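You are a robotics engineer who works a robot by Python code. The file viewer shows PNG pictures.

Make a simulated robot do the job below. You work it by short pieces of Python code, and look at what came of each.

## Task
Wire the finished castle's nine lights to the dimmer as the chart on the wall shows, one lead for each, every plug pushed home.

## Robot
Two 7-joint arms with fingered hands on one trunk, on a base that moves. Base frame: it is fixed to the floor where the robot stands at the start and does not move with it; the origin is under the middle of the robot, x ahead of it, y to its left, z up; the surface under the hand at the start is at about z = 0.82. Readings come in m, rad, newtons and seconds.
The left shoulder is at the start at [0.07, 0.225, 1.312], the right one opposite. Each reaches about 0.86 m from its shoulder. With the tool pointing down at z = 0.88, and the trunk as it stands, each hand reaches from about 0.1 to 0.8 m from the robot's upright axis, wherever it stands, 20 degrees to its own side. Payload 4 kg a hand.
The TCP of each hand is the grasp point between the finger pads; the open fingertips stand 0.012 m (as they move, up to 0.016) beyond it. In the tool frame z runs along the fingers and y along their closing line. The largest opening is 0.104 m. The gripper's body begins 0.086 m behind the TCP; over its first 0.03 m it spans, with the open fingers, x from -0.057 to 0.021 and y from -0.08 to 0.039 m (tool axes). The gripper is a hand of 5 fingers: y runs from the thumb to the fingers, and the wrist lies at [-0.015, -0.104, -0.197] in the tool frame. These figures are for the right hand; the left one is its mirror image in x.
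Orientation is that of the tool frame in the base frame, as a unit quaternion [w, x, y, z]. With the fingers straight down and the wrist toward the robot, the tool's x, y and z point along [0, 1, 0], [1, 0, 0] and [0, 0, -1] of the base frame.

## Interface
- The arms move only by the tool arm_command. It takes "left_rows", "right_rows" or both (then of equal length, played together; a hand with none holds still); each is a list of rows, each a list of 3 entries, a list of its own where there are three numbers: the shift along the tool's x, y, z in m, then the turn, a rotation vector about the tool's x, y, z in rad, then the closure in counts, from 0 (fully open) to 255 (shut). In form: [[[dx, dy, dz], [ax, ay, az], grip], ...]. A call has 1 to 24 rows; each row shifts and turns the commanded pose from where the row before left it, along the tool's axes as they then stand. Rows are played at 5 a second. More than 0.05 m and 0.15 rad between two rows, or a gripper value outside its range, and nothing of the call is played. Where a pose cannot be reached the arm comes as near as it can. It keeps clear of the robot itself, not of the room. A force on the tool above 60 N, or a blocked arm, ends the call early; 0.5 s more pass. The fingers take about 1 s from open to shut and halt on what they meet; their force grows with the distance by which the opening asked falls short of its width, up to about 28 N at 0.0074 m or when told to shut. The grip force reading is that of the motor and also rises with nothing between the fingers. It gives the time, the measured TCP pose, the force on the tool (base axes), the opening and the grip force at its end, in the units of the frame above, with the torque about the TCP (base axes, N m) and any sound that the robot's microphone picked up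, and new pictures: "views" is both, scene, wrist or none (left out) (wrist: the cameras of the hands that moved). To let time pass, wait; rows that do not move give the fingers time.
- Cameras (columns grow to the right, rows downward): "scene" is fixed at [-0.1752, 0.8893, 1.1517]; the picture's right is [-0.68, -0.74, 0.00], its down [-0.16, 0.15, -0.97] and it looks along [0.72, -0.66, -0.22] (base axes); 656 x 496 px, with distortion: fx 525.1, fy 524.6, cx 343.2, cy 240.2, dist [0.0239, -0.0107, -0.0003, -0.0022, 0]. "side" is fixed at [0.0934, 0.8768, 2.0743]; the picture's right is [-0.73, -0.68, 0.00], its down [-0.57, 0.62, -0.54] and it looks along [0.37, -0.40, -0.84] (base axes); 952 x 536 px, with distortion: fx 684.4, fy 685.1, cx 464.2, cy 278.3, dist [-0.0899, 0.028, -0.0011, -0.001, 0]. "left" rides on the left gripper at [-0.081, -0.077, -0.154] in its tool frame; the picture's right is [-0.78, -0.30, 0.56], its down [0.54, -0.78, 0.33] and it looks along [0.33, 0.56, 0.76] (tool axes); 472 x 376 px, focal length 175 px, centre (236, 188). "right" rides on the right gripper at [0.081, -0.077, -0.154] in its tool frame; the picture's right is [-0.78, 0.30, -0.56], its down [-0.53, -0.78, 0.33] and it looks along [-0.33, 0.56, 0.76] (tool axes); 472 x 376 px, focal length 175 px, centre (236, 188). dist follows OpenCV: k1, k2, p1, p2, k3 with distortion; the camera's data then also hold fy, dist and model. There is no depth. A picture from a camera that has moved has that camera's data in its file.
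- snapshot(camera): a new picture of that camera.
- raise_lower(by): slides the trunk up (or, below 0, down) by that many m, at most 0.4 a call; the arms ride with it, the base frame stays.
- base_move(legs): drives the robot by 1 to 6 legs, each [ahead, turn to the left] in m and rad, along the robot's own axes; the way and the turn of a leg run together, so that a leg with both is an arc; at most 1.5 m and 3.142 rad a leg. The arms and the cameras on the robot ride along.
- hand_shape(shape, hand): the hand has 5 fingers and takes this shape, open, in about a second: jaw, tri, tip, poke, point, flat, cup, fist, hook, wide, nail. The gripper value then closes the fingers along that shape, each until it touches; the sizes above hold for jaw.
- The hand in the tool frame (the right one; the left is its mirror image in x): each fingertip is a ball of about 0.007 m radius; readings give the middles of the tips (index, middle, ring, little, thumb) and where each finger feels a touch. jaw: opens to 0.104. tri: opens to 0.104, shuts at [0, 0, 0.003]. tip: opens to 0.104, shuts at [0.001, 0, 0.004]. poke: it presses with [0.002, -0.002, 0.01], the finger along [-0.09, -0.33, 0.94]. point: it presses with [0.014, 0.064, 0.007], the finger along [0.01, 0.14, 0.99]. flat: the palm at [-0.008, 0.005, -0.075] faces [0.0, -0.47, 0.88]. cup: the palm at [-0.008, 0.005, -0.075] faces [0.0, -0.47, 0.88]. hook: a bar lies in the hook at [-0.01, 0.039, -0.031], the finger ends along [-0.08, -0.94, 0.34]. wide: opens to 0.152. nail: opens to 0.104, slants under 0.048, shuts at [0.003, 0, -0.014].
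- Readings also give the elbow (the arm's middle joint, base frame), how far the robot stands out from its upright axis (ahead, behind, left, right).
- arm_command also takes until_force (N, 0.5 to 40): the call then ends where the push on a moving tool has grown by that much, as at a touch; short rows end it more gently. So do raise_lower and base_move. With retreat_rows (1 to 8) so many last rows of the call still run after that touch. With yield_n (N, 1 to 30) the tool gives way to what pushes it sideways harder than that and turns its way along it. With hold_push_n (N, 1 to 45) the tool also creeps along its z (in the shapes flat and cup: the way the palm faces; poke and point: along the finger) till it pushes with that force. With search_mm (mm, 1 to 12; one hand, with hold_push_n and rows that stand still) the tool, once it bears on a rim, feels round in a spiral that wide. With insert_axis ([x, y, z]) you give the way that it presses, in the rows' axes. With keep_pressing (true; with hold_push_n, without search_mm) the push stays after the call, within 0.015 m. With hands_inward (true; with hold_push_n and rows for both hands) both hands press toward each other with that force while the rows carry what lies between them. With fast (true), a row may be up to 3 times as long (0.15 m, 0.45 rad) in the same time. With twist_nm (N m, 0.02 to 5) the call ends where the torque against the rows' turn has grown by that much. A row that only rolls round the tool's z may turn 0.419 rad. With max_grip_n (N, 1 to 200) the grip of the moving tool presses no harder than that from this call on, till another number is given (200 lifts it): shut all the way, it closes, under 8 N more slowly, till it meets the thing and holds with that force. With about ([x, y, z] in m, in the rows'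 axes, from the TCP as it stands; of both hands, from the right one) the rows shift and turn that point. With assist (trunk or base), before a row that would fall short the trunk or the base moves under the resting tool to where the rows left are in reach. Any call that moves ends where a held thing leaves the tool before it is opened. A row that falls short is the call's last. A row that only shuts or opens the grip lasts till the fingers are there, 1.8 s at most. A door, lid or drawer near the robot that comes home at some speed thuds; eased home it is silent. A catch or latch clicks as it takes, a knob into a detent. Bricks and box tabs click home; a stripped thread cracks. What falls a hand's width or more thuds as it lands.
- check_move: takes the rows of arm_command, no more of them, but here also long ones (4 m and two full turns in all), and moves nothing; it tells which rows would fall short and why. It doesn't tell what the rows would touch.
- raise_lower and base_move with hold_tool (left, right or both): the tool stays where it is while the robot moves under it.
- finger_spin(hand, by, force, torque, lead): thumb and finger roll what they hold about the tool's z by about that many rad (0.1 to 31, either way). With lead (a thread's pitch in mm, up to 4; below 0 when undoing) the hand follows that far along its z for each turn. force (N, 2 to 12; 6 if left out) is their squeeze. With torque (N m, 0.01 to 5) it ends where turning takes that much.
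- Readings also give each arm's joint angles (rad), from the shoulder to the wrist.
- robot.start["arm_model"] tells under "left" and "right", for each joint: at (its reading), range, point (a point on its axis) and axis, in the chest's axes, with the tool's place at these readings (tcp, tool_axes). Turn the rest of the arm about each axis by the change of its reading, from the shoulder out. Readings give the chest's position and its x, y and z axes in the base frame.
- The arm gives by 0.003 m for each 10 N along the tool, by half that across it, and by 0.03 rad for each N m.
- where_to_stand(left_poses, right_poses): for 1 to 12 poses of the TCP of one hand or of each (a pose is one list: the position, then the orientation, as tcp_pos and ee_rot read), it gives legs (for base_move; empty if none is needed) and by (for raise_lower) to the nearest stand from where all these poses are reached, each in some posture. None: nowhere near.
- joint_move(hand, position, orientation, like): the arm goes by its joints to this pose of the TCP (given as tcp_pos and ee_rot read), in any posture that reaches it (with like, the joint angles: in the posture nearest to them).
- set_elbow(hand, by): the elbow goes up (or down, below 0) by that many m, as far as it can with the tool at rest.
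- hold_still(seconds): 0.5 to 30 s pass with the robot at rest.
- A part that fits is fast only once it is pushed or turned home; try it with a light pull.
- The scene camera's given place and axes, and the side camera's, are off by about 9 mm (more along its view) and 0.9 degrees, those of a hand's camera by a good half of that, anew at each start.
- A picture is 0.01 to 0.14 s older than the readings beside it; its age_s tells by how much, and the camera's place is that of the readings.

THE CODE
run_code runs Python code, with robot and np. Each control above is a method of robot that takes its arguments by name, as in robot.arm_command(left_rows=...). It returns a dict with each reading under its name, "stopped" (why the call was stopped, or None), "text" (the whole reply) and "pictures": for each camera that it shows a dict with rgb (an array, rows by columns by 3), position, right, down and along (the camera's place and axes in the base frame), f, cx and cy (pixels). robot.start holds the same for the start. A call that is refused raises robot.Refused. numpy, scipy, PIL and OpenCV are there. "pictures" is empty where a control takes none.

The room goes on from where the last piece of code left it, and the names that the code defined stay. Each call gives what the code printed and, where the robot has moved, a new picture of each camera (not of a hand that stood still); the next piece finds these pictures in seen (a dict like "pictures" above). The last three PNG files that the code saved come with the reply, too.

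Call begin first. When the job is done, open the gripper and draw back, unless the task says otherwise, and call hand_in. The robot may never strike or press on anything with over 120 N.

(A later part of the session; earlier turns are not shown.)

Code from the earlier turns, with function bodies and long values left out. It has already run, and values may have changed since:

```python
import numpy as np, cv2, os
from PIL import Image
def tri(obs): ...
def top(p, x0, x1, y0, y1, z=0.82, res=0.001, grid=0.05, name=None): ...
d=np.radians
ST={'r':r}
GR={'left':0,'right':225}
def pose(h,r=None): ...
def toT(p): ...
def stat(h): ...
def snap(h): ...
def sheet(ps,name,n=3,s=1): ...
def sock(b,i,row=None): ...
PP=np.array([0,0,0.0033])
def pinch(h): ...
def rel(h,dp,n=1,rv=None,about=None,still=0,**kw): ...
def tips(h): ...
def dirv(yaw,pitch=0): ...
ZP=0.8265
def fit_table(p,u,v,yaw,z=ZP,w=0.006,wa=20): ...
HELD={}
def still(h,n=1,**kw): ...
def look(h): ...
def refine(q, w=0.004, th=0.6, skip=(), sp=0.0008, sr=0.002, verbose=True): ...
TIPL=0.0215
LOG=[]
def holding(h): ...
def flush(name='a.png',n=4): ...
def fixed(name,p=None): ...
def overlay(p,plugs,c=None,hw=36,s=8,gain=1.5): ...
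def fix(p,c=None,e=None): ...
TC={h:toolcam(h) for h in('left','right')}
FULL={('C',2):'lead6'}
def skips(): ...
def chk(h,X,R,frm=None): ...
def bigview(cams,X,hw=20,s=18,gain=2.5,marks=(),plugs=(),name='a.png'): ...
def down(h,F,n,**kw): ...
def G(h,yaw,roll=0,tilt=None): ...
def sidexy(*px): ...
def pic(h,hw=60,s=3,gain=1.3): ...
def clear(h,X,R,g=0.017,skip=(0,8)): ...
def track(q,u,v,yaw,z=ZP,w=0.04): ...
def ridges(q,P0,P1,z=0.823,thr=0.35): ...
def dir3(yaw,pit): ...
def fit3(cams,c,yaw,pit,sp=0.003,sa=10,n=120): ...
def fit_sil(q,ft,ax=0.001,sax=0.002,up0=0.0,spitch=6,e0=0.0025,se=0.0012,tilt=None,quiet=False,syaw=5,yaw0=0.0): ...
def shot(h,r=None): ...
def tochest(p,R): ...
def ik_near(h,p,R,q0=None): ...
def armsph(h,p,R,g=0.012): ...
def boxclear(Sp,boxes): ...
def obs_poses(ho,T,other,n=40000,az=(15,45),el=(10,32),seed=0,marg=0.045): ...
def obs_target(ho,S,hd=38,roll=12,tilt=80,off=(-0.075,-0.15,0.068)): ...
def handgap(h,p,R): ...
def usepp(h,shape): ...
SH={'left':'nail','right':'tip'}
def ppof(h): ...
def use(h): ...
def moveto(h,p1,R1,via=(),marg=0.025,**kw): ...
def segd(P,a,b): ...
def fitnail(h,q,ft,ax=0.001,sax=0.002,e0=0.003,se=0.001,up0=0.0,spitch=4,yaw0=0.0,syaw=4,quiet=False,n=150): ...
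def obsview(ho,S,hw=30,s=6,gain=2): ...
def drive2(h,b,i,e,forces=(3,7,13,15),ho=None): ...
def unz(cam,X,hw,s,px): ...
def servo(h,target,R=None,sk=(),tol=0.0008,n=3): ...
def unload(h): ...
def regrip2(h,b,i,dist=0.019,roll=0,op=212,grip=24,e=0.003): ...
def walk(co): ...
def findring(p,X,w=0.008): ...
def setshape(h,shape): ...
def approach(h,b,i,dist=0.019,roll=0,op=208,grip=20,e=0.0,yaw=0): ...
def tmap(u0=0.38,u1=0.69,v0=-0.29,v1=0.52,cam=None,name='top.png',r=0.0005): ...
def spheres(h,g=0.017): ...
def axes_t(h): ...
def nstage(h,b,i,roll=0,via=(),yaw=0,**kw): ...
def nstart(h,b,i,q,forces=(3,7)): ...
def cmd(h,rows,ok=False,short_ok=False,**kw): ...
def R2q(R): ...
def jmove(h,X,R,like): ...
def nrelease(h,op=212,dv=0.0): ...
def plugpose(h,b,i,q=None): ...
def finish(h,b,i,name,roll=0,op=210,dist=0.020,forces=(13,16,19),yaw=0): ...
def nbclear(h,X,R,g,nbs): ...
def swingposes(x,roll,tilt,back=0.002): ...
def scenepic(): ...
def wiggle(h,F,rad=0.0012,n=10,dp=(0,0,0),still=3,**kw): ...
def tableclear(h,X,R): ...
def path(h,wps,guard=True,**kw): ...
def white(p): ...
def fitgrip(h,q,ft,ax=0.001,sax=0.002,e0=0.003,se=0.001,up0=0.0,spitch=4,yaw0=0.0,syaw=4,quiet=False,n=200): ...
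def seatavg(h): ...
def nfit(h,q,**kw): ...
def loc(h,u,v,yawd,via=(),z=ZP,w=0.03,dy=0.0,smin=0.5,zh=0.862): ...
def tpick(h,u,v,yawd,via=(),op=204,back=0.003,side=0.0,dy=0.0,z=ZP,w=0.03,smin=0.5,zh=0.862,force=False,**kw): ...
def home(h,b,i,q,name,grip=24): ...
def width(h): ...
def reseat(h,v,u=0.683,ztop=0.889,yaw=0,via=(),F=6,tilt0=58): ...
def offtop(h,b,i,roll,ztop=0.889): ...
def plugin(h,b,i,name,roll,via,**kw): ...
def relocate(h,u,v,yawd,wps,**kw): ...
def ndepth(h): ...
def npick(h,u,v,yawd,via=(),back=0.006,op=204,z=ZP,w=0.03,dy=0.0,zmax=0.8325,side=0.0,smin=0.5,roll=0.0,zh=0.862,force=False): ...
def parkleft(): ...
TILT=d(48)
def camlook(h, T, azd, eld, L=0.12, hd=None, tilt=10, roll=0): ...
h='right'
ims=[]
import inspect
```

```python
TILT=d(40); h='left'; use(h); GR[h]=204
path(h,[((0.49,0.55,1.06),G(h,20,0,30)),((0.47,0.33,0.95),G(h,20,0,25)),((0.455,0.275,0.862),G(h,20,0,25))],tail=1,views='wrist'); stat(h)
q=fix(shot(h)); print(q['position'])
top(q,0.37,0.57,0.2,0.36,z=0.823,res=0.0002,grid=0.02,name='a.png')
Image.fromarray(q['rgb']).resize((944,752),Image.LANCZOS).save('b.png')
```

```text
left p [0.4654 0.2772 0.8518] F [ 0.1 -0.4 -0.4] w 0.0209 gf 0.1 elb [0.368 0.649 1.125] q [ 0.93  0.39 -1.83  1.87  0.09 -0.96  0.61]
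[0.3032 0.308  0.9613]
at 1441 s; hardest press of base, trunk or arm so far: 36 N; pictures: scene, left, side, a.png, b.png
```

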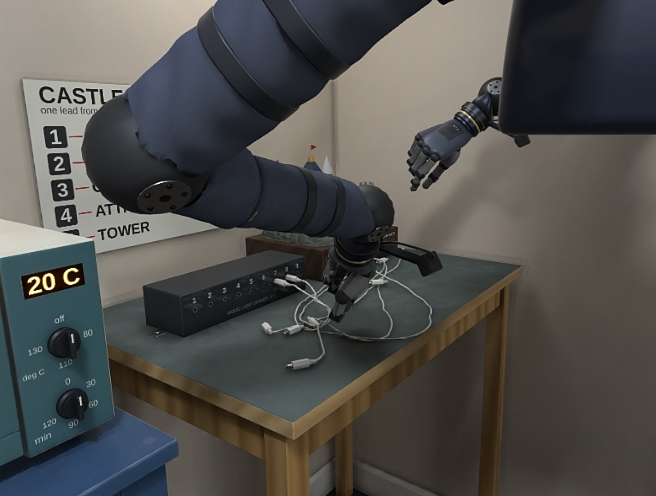

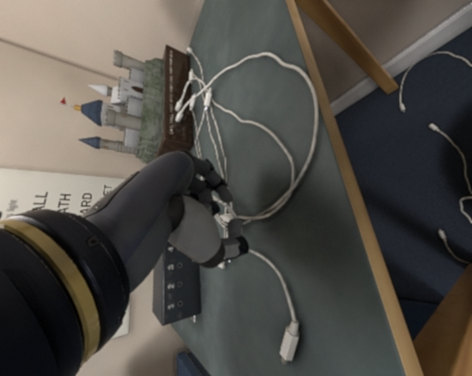

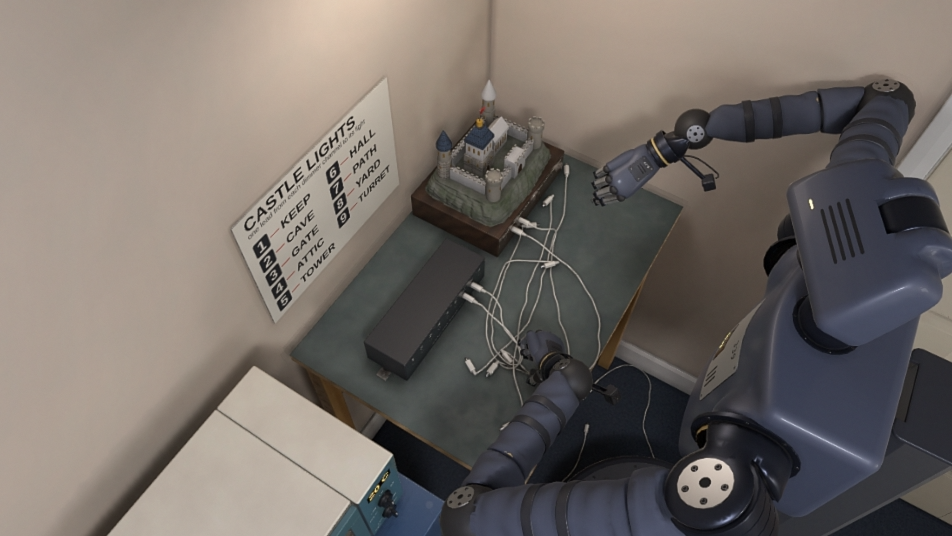

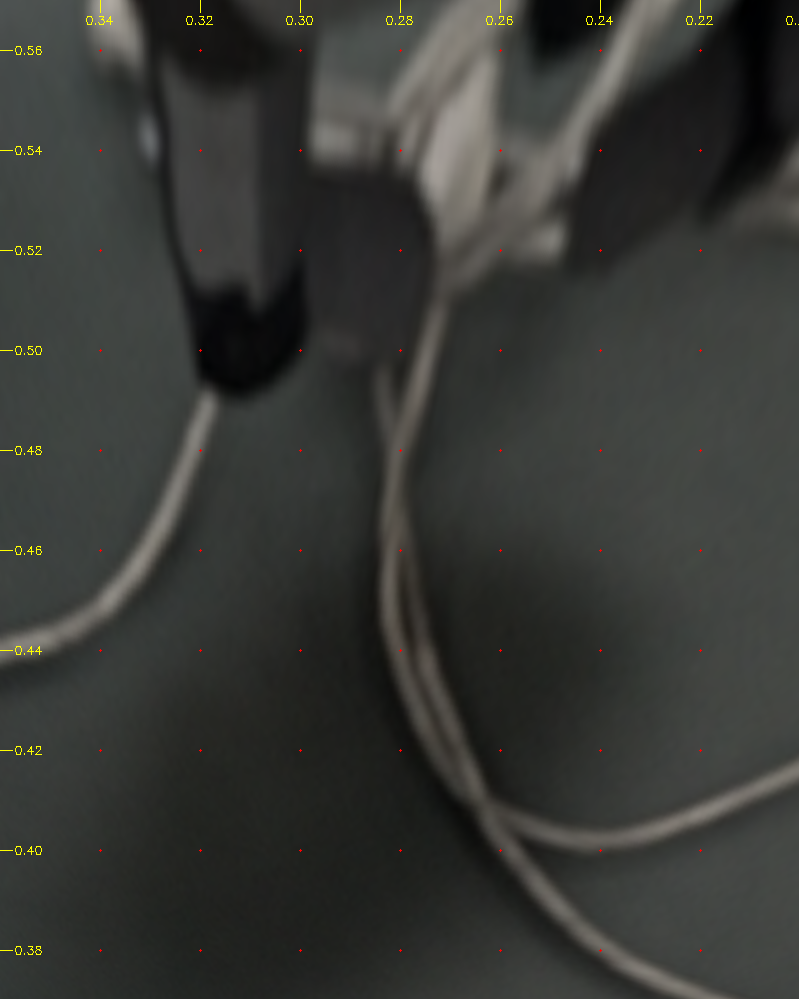

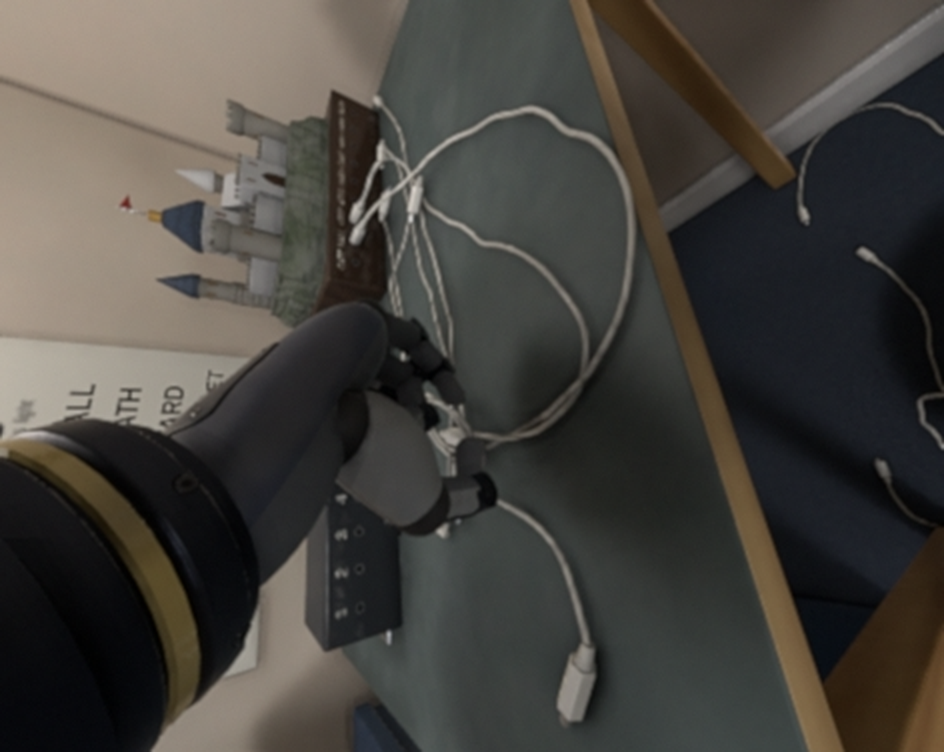

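```python
h='left'; use(h)
print(chk(h,sock('D',6)-[0.03,0,0],G(h,0,-20)))
```

```text
every row is in reach
left fingertips at the last pose, as now bent (base frame): [[0.576, 0.339, 0.867], [0.558, 0.368, 0.89], [0.563, 0.377, 0.904], [0.567, 0.384, 0.916], [0.569, 0.372, 0.856]]
at 1446 s; hardest press of base, trunk or arm so far: 36 N; pictures: scene, side
```

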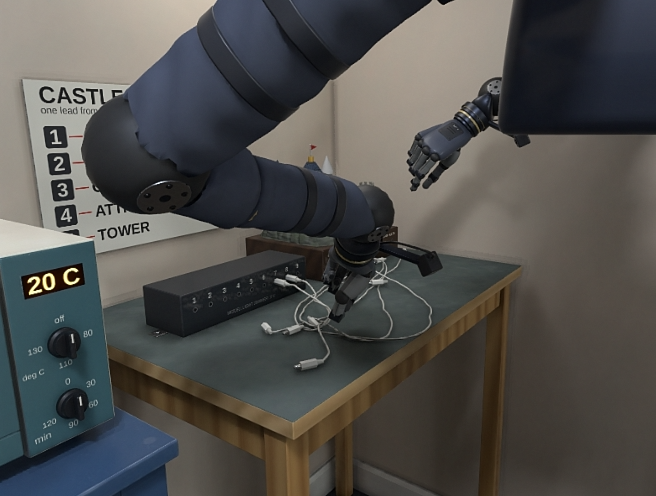

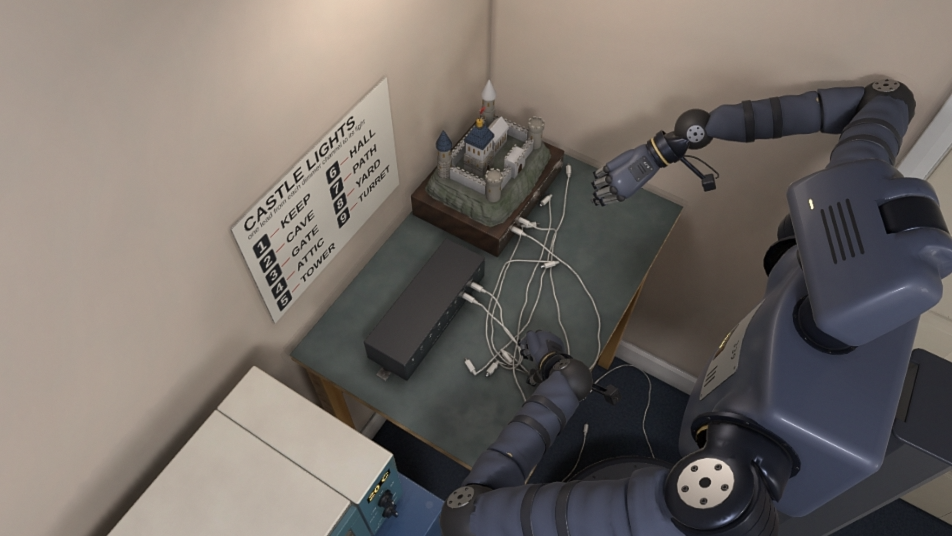

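```python
def npick(h,u,v,yawd,via=(),back=0.006,op=204,z=ZP,w=0.03,dy=0.0,zmax=0.8325,side=0.0,smin=0.5,roll=0.0,zh=0.862,force=False,slide=0.0,known=None):
    use(h); GR[h]=op
    if known is None: x,q=loc(h,u,v,yawd,via,z,w,dy,smin,zh)
    else: x=np.array([u,v,d(yawd)]); q=dict(tp=pose(h)[0],tR=pose(h)[1])
    if x is None: return False
    ST['x']=x
    R=G(h,np.degrees(x[2])+dy,roll); X=np.r_[x[:2],0]-dirv(x[2])*back+R[:,1]*side*np.array([1,1,0])
    c=clear(h,X+[0,0,0.8284],R,0.018)
    if c[0]<-0.001 and not force: print('NO ROOM',c); return False
    X1=X+dirv(x[2])*slide
    path(h,[(X1+[0,0,0.838],R,0.006)],start=(q['tp'],q['tR']))
    path(h,[(X1+[0,0,0.822],R,0.003)],until_force=3,ok=True)
    if slide:
        Rm=pose(h)[1]; dp=X-pinch(h); dp[2]=0; n=int(abs(slide)/0.003)+1
        cmd(h,[[(Rm.T@dp/n).tolist(),[0,0,0],GR[h]]]*n+[[[0,0,0],[0,0,0],GR[h]]]*2,hold_push_n=2,insert_axis=(Rm.T@[0,0,-1.]).tolist(),ok=True,views='wrist')
    else: down(h,3,3,views='wrist')
    zz=pinch(h)[2]; print('  touch',pinch(h)); tips(h); pic(h,30,6,1.5)
    if zz>zmax: print('TOO HIGH'); return False
    for k in range(3):
        GR[h]=255; down(h,3,5,max_grip_n=6); tips(h); print('  z %.4f depth'%pinch(h)[2],ndepth(h))
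        if holding(h) and width(h)>0.0055 and ndepth(h)<0.0058: break
        if k==2: print('POOR GRIP'); return False
        GR[h]=op+8; down(h,4,4)
    rel(h,(0,0,0.012),n=2,still=2,ok=True,max_grip_n=12,views='wrist'); tips(h); pic(h,30,6,1.5)
    a0,dn=axes_t(h); HELD[h]=(PP+a0*back+dn*0.003,a0); ST['ax']=back; ST['yaw0']=dy*0.6*(1 if h=='left' else -1)
    return holding(h)
h='left'; LOG.clear()
ok=npick(h,0.530,0.312,90,via=[((0.49,0.30,0.885),G(h,55,0,30))],w=0.012,slide=0.014,side=-0.001,op=208); print(ok); flush()
```

```text
t 1453.4 at [0.5342 0.3157] 82.3 0.8
t 1455.2 at [0.5327 0.3141] 81.5 0.77
STOPPED left stopped in row 5 (left hand): the force on the tool changed by as much as was asked; the commanded pose now lies on the row's line, as far along as the tool got
  touch [0.5306 0.3079 0.8292]
  tips [-0.0021  0.0173 -0.0136 -0.0032 -0.0172 -0.0154] w 0.0192 gf 0.0 touch None F [-0.2  0.9  1.9]
  tips [-0.0038  0.0103 -0.014  -0.0035 -0.013  -0.0152] w 0.0073 gf 6.2 touch [[-0.0013, 0.0043, -0.0107], None, None, None, [-0.0013, -0.0072, -0.0102]] F [ 1.1 -0.6  2.9]
  z 0.8296 depth 0.00415
  tips [-0.0048  0.0088 -0.013  -0.0018 -0.012  -0.0151] w 0.0052 gf 12.1 touch [[-0.0021, 0.0043, -0.0098], None, None, None, [-0.0012, -0.0074, -0.0096]] F [0.4 0.3 0.1]
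True
at 1466 s; hardest press of base, trunk or arm so far: 36 N; pictures: scene, left, side, a.png
```

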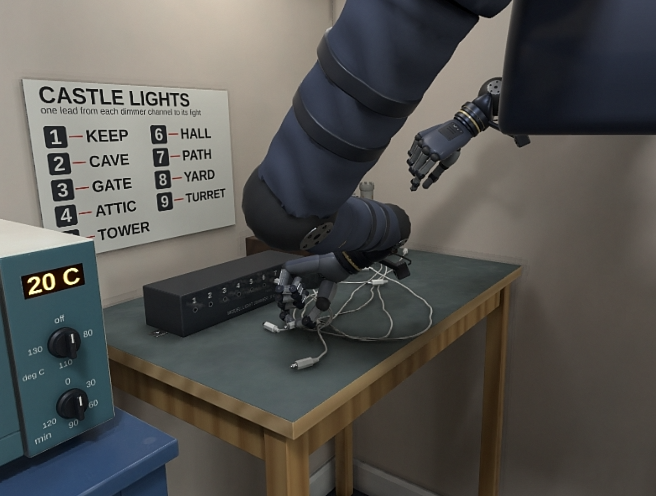

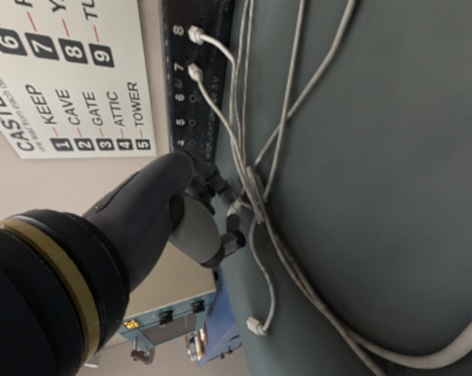

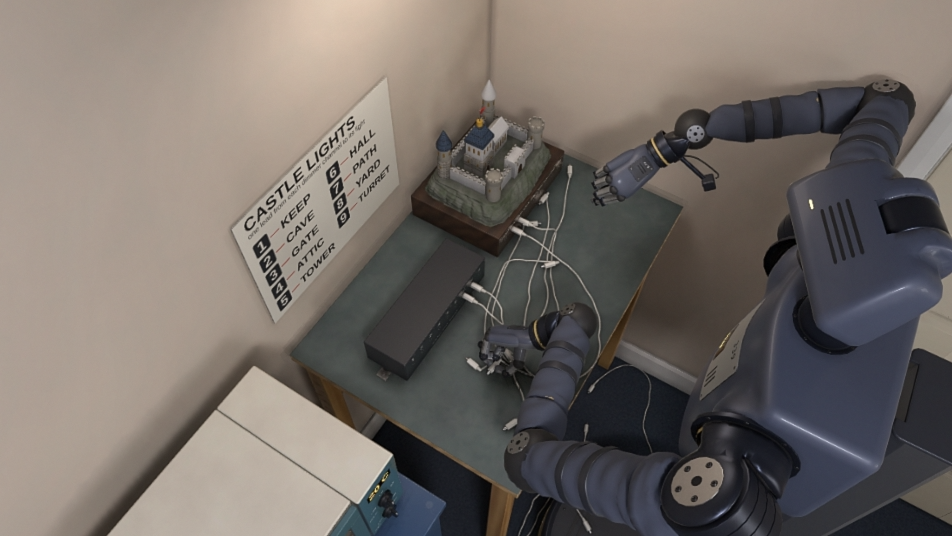

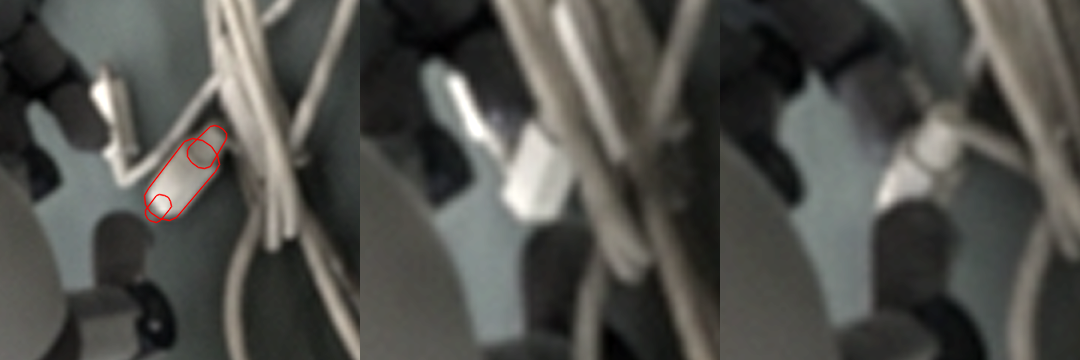

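```python
h='left'; LOG.clear()
q=nstage(h,'D',6,roll=-20,via=[((0.545,0.305,0.856),G(h,60,0),0.015),((0.585,0.27,0.872),G(h,20,-8),0.015)])
print(ST['fit']); stat(h); flush()
```

```text
tips [-0.0048  0.0088 -0.013  -0.0018 -0.012  -0.0151] w 0.0049 gf 11.9 touch [[-0.0023, 0.0036, -0.0088], None, None, None, [-0.0022, -0.0072, -0.0087]] F [ 0.6 -0.2  0.6]
rings [('D', 3), ('D', 4)] shift mm [ 0.   0.5 -0. ] res 0.02
  nailfit: ax 3.1 e 3.0 yaw -2.5 noseup 3.9 score 24.3
t 1474.0 tip-sock [-11.3  -0.1   0.8]
rings [('D', 3), ('D', 4)] shift mm [ 0.1 -0.   0.9] res 0.02
  nailfit: ax 3.1 e 3.0 yaw -1.7 noseup 4.0 score 24.3
t 1475.9 tip-sock [-3.3 -0.   1. ] axis [ 1.    -0.014  0.01 ]
  tips [-0.0048  0.0088 -0.013  -0.0018 -0.012  -0.0151] w 0.0049 gf 12.1 touch [[-0.0018, 0.0039, -0.0099], None, None, None, [-0.0022, -0.007, -0.0087]] F [-0.   0.8  0.1]
(np.float64(0.003082200106148174), np.float64(0.003005941749371564), np.float64(-1.7136069696115743), np.float64(3.982802287569398), np.float64(24.26576877126324))
left p [0.6434 0.2379 0.8547] F [-0.   0.8  0.1] w 0.0049 gf 12.1 elb [0.367 0.619 1.107] q [ 0.86  0.29 -1.52  1.15 -0.57  0.11  0.84]
at 1476 s; hardest press of base, trunk or arm so far: 36 N; pictures: scene, left, side, a.png
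```

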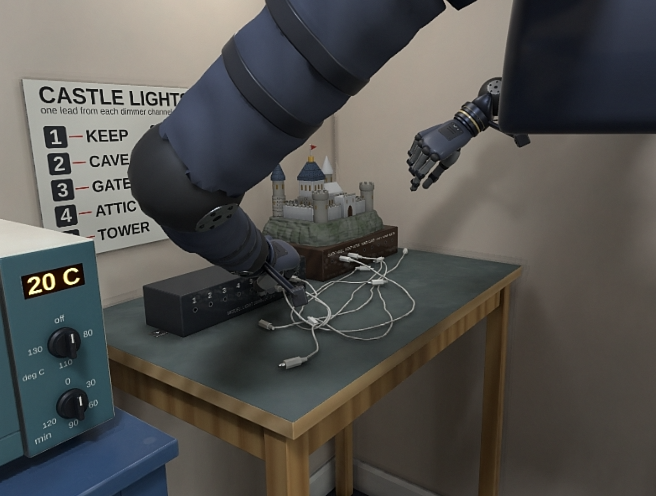

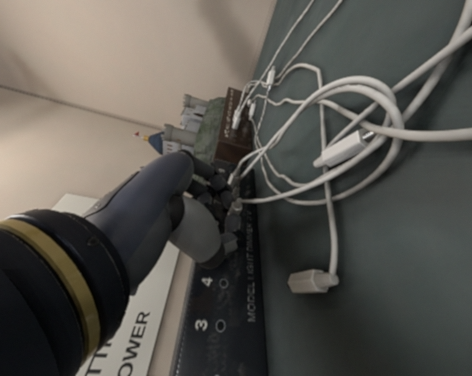

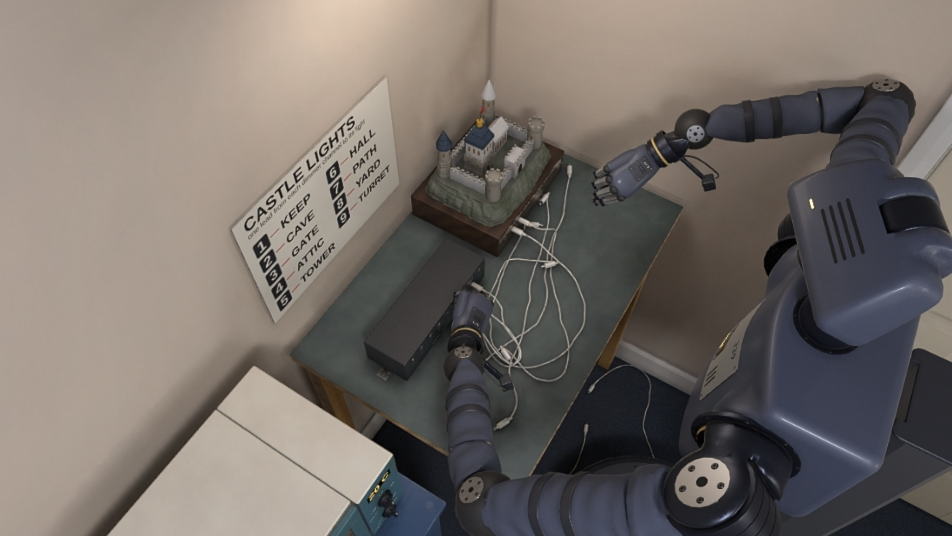

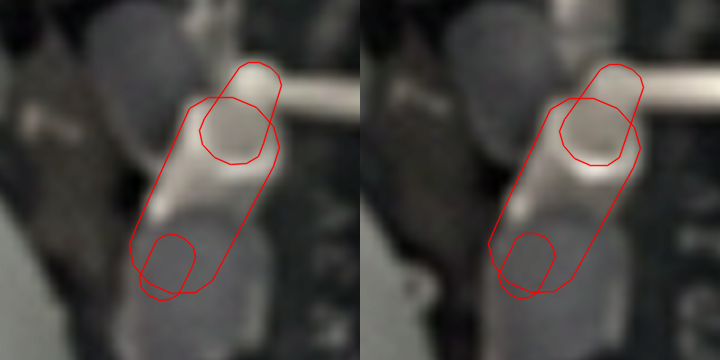

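```python
LOG.clear()
sn,q=home(h,'D',6,q,'lead6'); print(sn)
if sn:
    nrelease(h); plugpose(h,'D',6)
stat(h); flush()
```

```text
pre [-2.4 -0.8 -0.6]
  tips [-0.004   0.0087 -0.0127 -0.0019 -0.0112 -0.0157] w 0.0045 gf 5.4 touch [[-0.0055, 0.004, -0.0071], None, None, None, [-0.0067, -0.0069, -0.0068]] F [-0.9 -0.2 -0.4]
  mean F [-0.6454  0.2974  0.04  ]
  nailfit: ax 4.2 e 4.8 yaw -0.8 noseup 14.5 score 10.5
t 1484.8 F 3 rigid [ 5.2 -0.2  0.4] refit tip [6.9 1.7 2.9] centre [-14.2   0.9  -1. ] pinch -19.1
STOPPED left stopped in row 4 (left hand): the held thing left the tool; the commanded pose is now the measured one
  tips [-0.0047  0.0047 -0.0129 -0.0018 -0.0068 -0.0155] w 0.0001 gf 5.9 touch None F [-0.5  0.1  0.2]
LOST
False
left p [0.6562 0.2367 0.857 ] F [-0.5  0.1  0.2] w 0.0001 gf 5.9 elb [0.37  0.609 1.107] q [ 0.86  0.26 -1.5   1.09 -0.57  0.15  0.83]
at 1488 s; hardest press of base, trunk or arm so far: 36 N; pictures: scene, left, side, a.png
```

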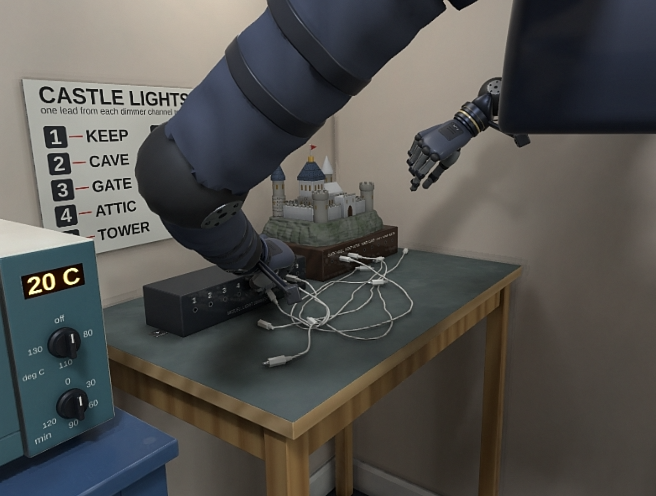

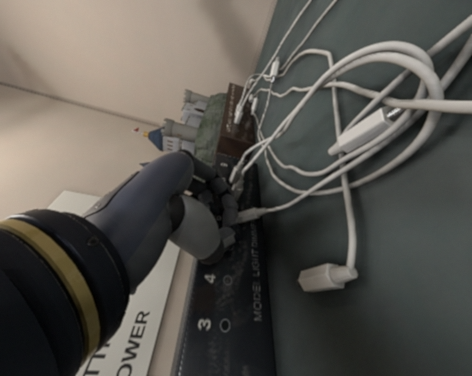

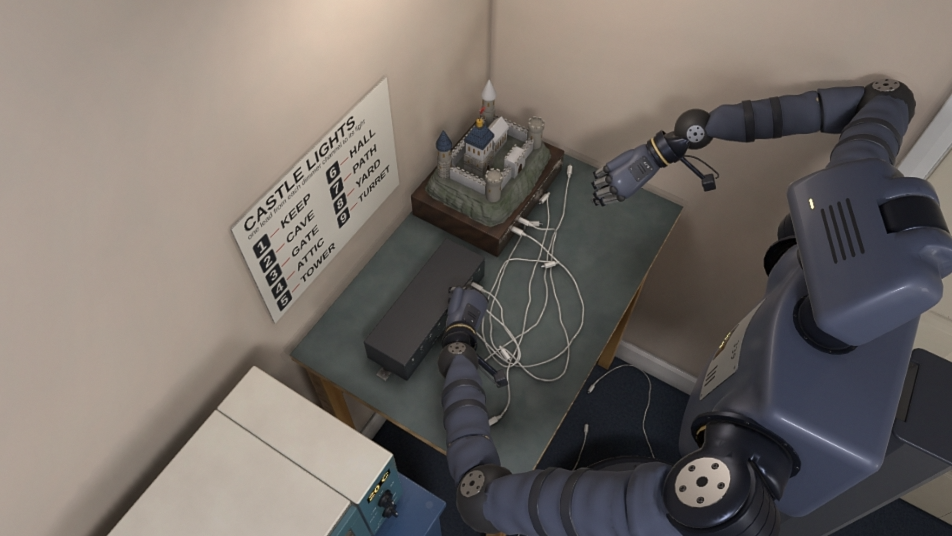

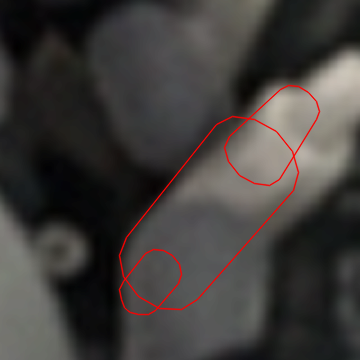

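```python
q=refine(fix(look(h) if False else snap(h)),skip=skips()+[('D',6)],sp=0.0006,sr=0.001)
S=sock('D',6)
sc=fixed('scene',toT(seen['scene'])) if 'scene' in seen else None
bigview([q,sc],S-[0.012,0,0.008],hw=28,s=12,gain=1.8,marks=[S])
```

```text
rings [('D', 3), ('D', 4)] shift mm [-0.4 -0.3 -0.1] res 0.16
at 1493 s; hardest press of base, trunk or arm so far: 36 N; pictures: a.png
```

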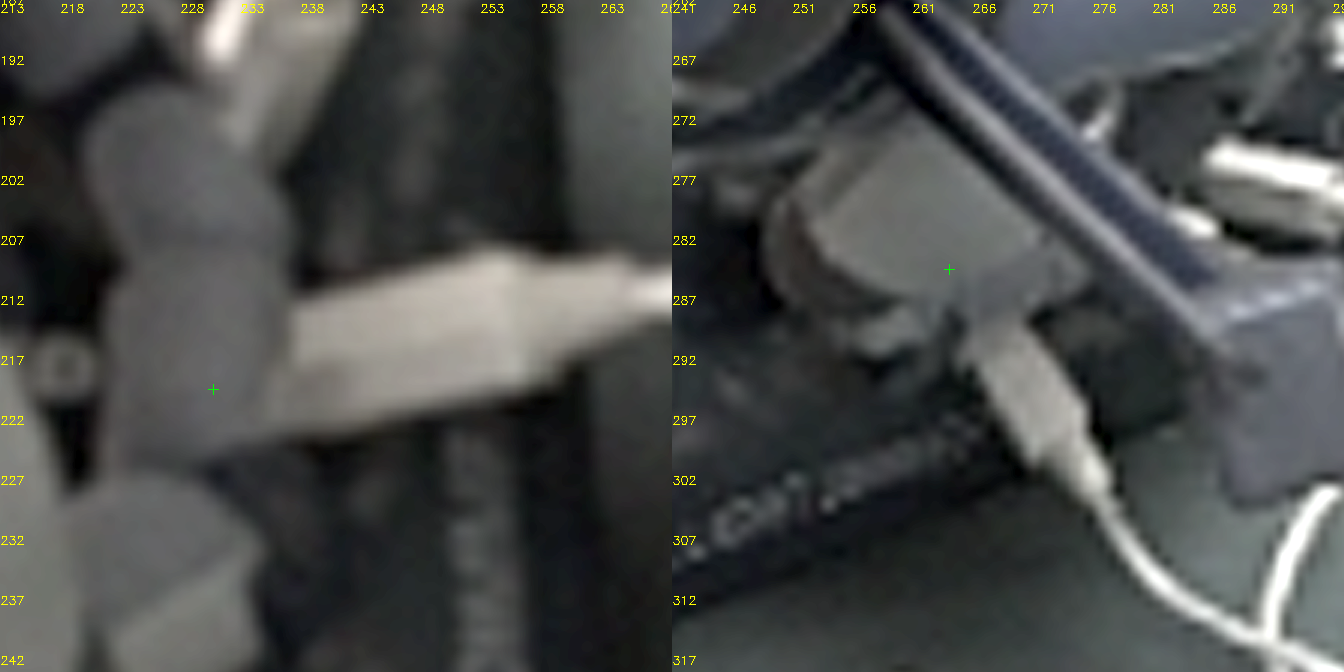

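```python
best=None
for pit in (35,50):
    c0=S+[0.001,0,0]-dir3(0,d(pit))*TIPL
    x,s=fit3([q,sc],c0,0,d(pit),sp=0.002); print(np.round((x[:3]-S)*1000,1),np.degrees(x[3:]),s, 'tip',np.round((x[:3]+dir3(*x[3:])*TIPL-S)*1000,1))
    if best is None or s>best[1]: best=(x,s)
x=best[0]; a=dir3(*x[3:]); print(a,TIPL)
sheet([overlay(q,[(x[:3],a)],hw=25,s=8),overlay(sc,[(x[:3],a)],hw=25,s=8)],'a.png',n=2)
P=x[:3]-a*0.005
for tl in (40,50,60):
  for ro in (-10,-20,-30):
    R=G(h,0,ro,tl); print(tl,ro,clear(h,P+[0,0,0.002],R,0.018),nbclear(h,P+[0,0,0.002],R,0.018,[('D',7)]),round(tableclear(h,P,R),3))
```

```text
[-16.7   1.5 -15.4] [-13.2063  31.6791] 0.8055722650568484 tip [ 1.1 -2.7 -4.1]
[-13.9  -0.7 -17.1] [-3.1789 44.8521] 0.8261353477659927 tip [ 1.3 -1.5 -1.9]
[ 0.7078 -0.0393  0.7053] 0.0215
40 -10 (0.0005, 'dimmer', 6) [np.float64(-5.6)] 0.043
40 -20 (0.0006, 'dimmer', 6) [np.float64(-10.9)] 0.033
40 -30 (0.0012, 'dimmer', 6) [np.float64(-9.9)] 0.022
50 -10 (0.0072, 'dimmer', 6) [np.float64(-4.8)] 0.035
50 -20 (0.0073, 'dimmer', 6) [np.float64(-10.1)] 0.026
50 -30 (0.0078, 'dimmer', 6) [np.float64(-10.3)] 0.016
60 -10 (0.0099, 'dimmer', 8) [np.float64(-3.5)] 0.026
60 -20 (0.0099, 'dimmer', 8) [np.float64(-9.1)] 0.017
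60 -30 (0.0099, 'dimmer', 8) [np.float64(-10.6)] 0.008
at 1493 s; hardest press of base, trunk or arm so far: 36 N; pictures: a.png
```

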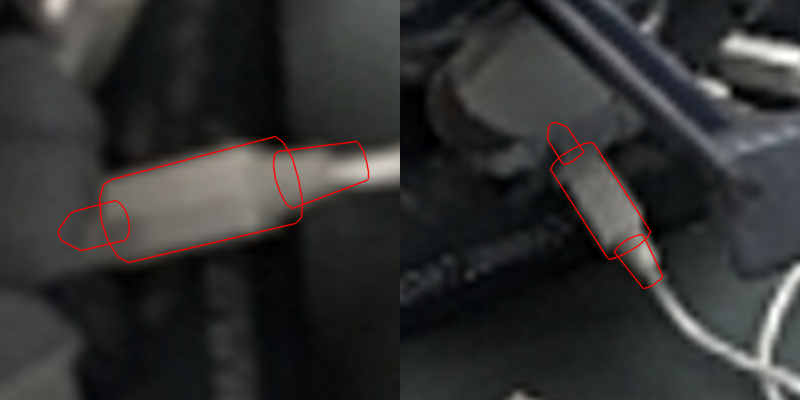

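```python
XH=x.copy(); SH[h]='tip'; use(h)
for tl in (48,58,68):
  for ro in (0,10,20):
    R=G(h,0,ro,tl); print(tl,ro,clear(h,P,R,0.018),nbclear(h,P,R,0.018,[('D',7)]),nbclear(h,P,R,0.008,[('D',7)]),nbclear(h,S-[0.026,0,0],R,0.008,[('D',7)]),round(tableclear(h,P,R),3))
SH[h]='nail'; use(h)
```

```text
48 0 (0.0094, 'dimmer', 0) [np.float64(-1.5)] [np.float64(-0.6)] [np.float64(5.3)] 0.049
48 10 (0.0094, 'dimmer', 0) [np.float64(1.3)] [np.float64(1.0)] [np.float64(2.2)] 0.044
48 20 (0.0094, 'dimmer', 0) [np.float64(2.7)] [np.float64(2.7)] [np.float64(0.2)] 0.039
58 0 (0.0094, 'dimmer', 0) [np.float64(1.4)] [np.float64(3.5)] [np.float64(4.7)] 0.038
58 10 (0.0094, 'dimmer', 0) [np.float64(3.2)] [np.float64(3.2)] [np.float64(2.6)] 0.034
58 20 (0.0094, 'dimmer', 0) [np.float64(5.5)] [np.float64(5.5)] [np.float64(1.7)] 0.029
68 0 (0.0093, 'dimmer', 0) [np.float64(4.5)] [np.float64(6.2)] [np.float64(4.3)] 0.027
68 10 (0.0093, 'dimmer', 0) [np.float64(6.9)] [np.float64(6.9)] [np.float64(3.2)] 0.023
68 20 (0.0093, 'dimmer', 0) [np.float64(9.1)] [np.float64(9.1)] [np.float64(3.5)] 0.018
at 1493 s; hardest press of base, trunk or arm so far: 36 N; pictures: none, as the robot has not moved
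```

```python
LOG.clear(); h='left'; use(h); sk=skips()+[('D',6)]
X=pinch(h); path(h,[(X+[-0.008,0,0.012],None,0.007),(X+[-0.045,0.005,0.05],G(h,0,0,45),0.02)],tail=1)
setshape(h,'tip'); TILT=d(58); GR[h]=206; still(h,3,ok=True)
R=G(h,0,0); path(h,[(P+[-0.022,0,0.024],R,0.015)],tail=1,views='both')
q=refine(fix(shot(h)),skip=sk,sp=0.0006,sr=0.001); sc=fixed('scene',toT(ST['r']['pictures']['scene']))
x,s=fit3([q,sc],XH[:3],XH[3],XH[4],sp=0.002); a=dir3(*x[3:]); print(np.round((x[:3]-S)*1000,1),np.degrees(x[3:]),s,'tip',np.round((x[:3]+a*TIPL-S)*1000,1))
sheet([overlay(q,[(x[:3],a)],hw=30,s=8),overlay(sc,[(x[:3],a)],hw=30,s=8)],'a.png',n=2); stat(h)
```

```text
rings [('D', 2), ('D', 3), ('D', 4)] shift mm [ 0.  -0.2  1. ] res 0.03
[-16.1  -1.7 -15.2] [-2.6718 52.615 ] 0.018917325946766927 tip [-3.  -2.3  1.9]
left p [0.6188 0.2394 0.8662] F [ 0.6 -0.5 -0.3] w 0.0197 gf 0.0 elb [0.409 0.593 1.16 ] q [ 1.1   0.22 -2.04  1.43 -0.48 -0.64  0.75]
at 1505 s; hardest press of base, trunk or arm so far: 36 N; pictures: scene, left, side, a.png
```

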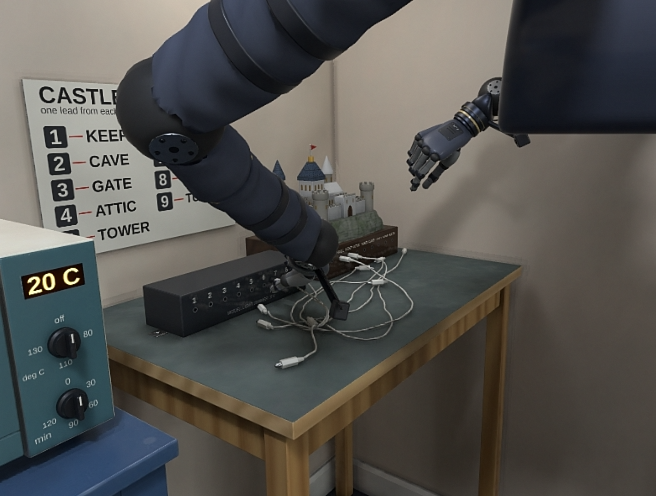

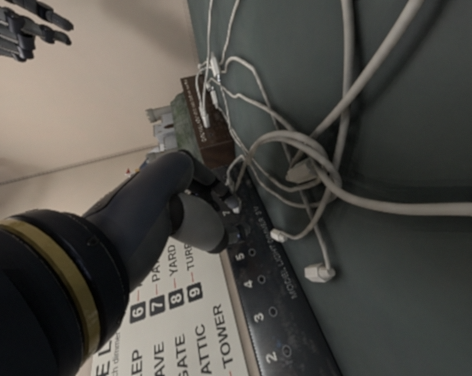

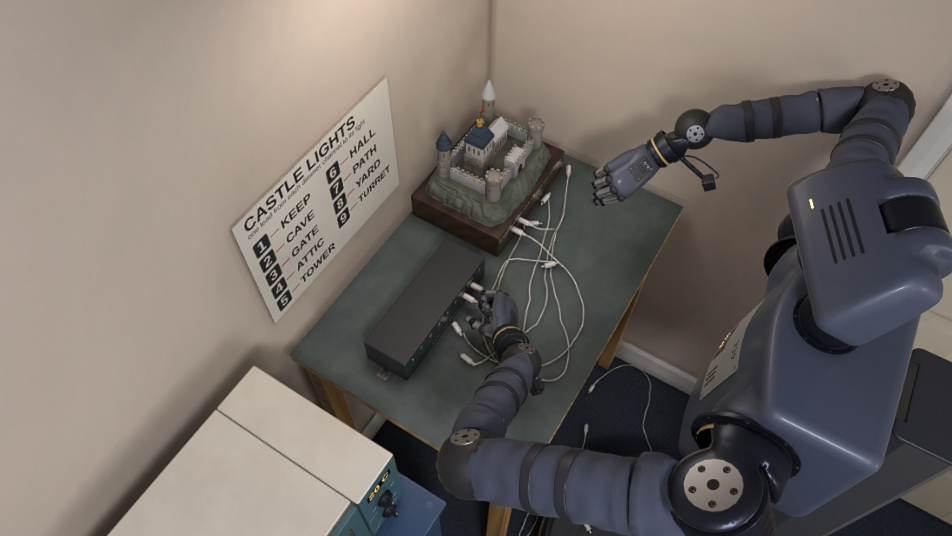

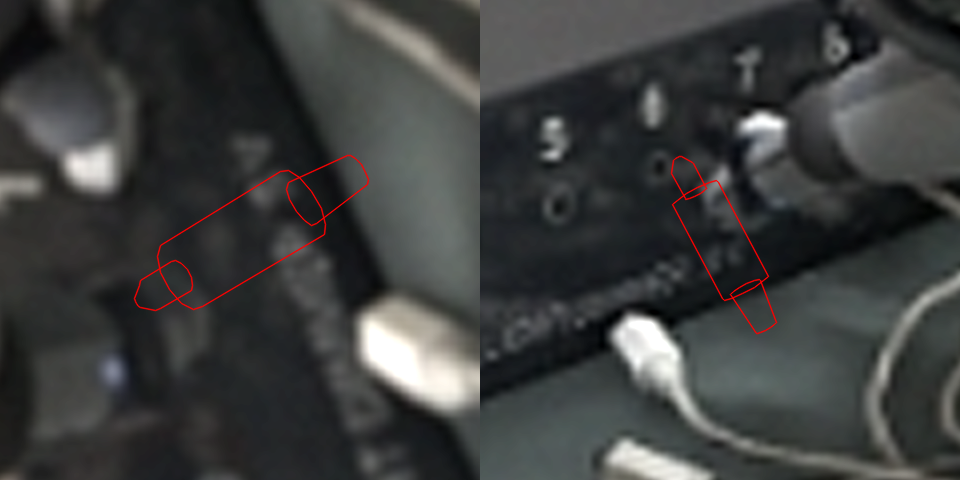

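```python
TILT=d(40)
sd=fixed('side',toT(seen['side'])); tmap(0.42,0.68,0.15,0.45,cam=sd,r=0.0003)
P1=tri([(q,(279,235)),(sc,(264,311))]) if False else None
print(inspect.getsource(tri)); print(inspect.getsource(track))
print(sidexy(456,327))
```

```text
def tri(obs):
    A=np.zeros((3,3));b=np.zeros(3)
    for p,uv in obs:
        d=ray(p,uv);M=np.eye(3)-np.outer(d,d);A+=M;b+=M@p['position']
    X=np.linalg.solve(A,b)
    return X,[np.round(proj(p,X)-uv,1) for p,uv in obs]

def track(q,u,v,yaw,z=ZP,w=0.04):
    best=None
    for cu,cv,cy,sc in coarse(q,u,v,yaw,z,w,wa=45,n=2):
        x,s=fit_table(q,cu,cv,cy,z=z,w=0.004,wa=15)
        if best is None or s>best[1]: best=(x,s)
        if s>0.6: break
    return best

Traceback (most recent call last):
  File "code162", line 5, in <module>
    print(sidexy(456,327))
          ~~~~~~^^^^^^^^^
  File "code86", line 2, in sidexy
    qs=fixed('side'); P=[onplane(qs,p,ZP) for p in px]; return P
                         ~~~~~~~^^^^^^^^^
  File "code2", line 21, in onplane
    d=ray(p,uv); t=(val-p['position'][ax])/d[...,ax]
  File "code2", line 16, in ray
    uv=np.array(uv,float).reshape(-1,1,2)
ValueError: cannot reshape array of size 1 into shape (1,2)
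at 1505 s; hardest press of base, trunk or arm so far: 36 N; pictures: top.png
```

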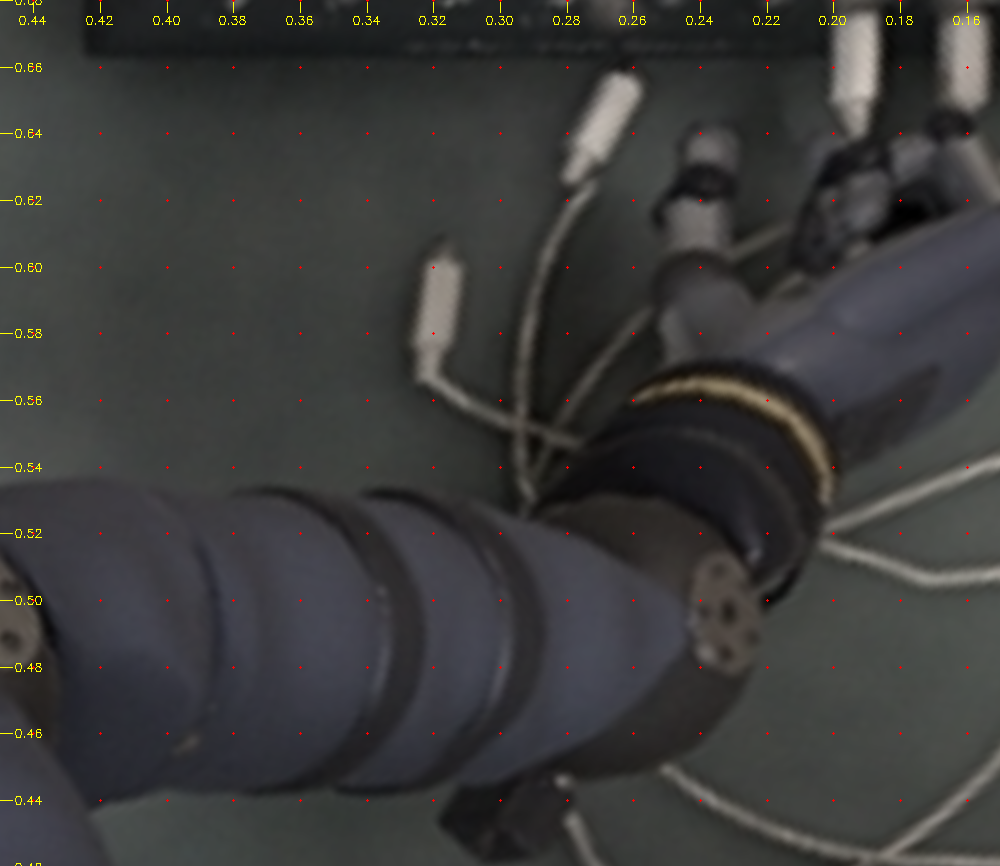

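```python
x,s=track(q,0.644,0.268,d(-28),w=0.01); print(x[:2],np.degrees(x[2]),s)
SH['left']='nail'; SH['right']='nail'
for hh in ('left','right'):
  use(hh)
  for tl in (40,48):
    for yw in (-25,-15,-5):
        X=np.r_[x[:2],0.8284]-dirv(x[2])*0.007; R=G(hh,yw,0,tl); print(hh,tl,yw,clear(hh,X,R,0.018),nbclear(hh,X,R,0.018,[('D',7)]),nbclear(hh,X+[-0.003,0,0.015],R,0.018,[('D',7)]))
SH['left']='tip'; SH['right']='tip'; use('left')
```

```text
[0.6473 0.2639] -31.96674186244746 0.8664194661905781
left 40 -25 (-0.0043, 'dimmer', 9) [np.float64(9.6)] [np.float64(16.8)]
left 40 -15 (0.0021, 'dimmer', 9) [np.float64(8.2)] [np.float64(12.5)]
left 40 -5 (-0.0014, 'dimmer', 7) [np.float64(8.5)] [np.float64(7.2)]
left 48 -25 (-0.0038, 'dimmer', 9) [np.float64(13.3)] [np.float64(17.6)]
left 48 -15 (0.0026, 'dimmer', 9) [np.float64(10.2)] [np.float64(13.1)]
left 48 -5 (0.0066, 'dimmer', 7) [np.float64(9.1)] [np.float64(8.4)]
right 40 -25 (-0.009, 'dimmer', 6) [np.float64(19.0)] [np.float64(15.2)]
right 40 -15 (-0.009, 'dimmer', 7) [np.float64(12.3)] [np.float64(9.1)]
right 40 -5 (-0.0063, 'dimmer', 7) [np.float64(3.6)] [np.float64(2.7)]
right 48 -25 (-0.0073, 'dimmer', 7) [np.float64(21.6)] [np.float64(15.8)]
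right 48 -15 (-0.003, 'dimmer', 7) [np.float64(15.4)] [np.float64(11.0)]
right 48 -5 (0.0016, 'dimmer', 7) [np.float64(7.5)] [np.float64(4.1)]
at 1505 s; hardest press of base, trunk or arm so far: 36 N; pictures: none, as the robot has not moved
```

```python
h='left'; use(h); LOG.clear(); TILT=d(40)
path(h,[((0.59,0.28,0.905),G(h,-10,0,35))],tail=1); setshape(h,'nail'); GR[h]=204; still(h,2,ok=True)
def loc(h,u,v,yawd,via=(),z=ZP,w=0.03,dy=0.0,smin=0.5,zh=0.862):
    use(h); x=np.array([u,v,d(yawd)])
    for k,zz in enumerate((zh,0.848,0.848,0.848)):
        X=np.r_[x[:2],zz]-dirv(x[2])*0.005; R=G(h,np.degrees(x[2])+dy,0,32)
        for j in range(10):
            if clear(h,X,R,0.018)[0]>0.003: break
            X[0]-=0.003
        path(h,list(via)+[(X,R)],tail=1,views='wrist'); via=()
        q=fix(shot(h)); x2,s=track(q,*x,z=z,w=w) if k==0 else fit_table(q,*x,z=z,w=0.005,wa=12)
        print('t',ST['r']['clock'],'at',x2[:2],round(np.degrees(x2[2]),1),round(s,2))
        if s<smin or abs(x2[2]-d(yawd))>d(45):
            LOG.append(overlay(q,[(np.r_[x2[:2],z],dirv(x2[2]))],hw=45,s=4)); print('NOT FOUND'); return None,q
        mv=np.linalg.norm(x2[:2]-x[:2]); x=x2
        if k>0 and mv<0.004: break
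    LOG.append(overlay(q,[(np.r_[x[:2],z],dirv(x[2]))],hw=45,s=4)); return x,q
ok=npick(h,0.645,0.265,-31,w=0.012,dy=16,back=0.007,op=204); print(ok); stat(h); flush()
```

```text
t 1516.9 at [0.6401 0.2669] -79.7 0.18
NOT FOUND
False
left p [0.6448 0.264  0.8499] F [-0.2  1.3  0.1] w 0.0214 gf 0.1 elb [0.44  0.571 1.234] q [ 1.36  0.13 -2.27  1.11  0.04  0.17  0.71]
at 1518 s; hardest press of base, trunk or arm so far: 36 N; pictures: scene, left, side, a.png
```

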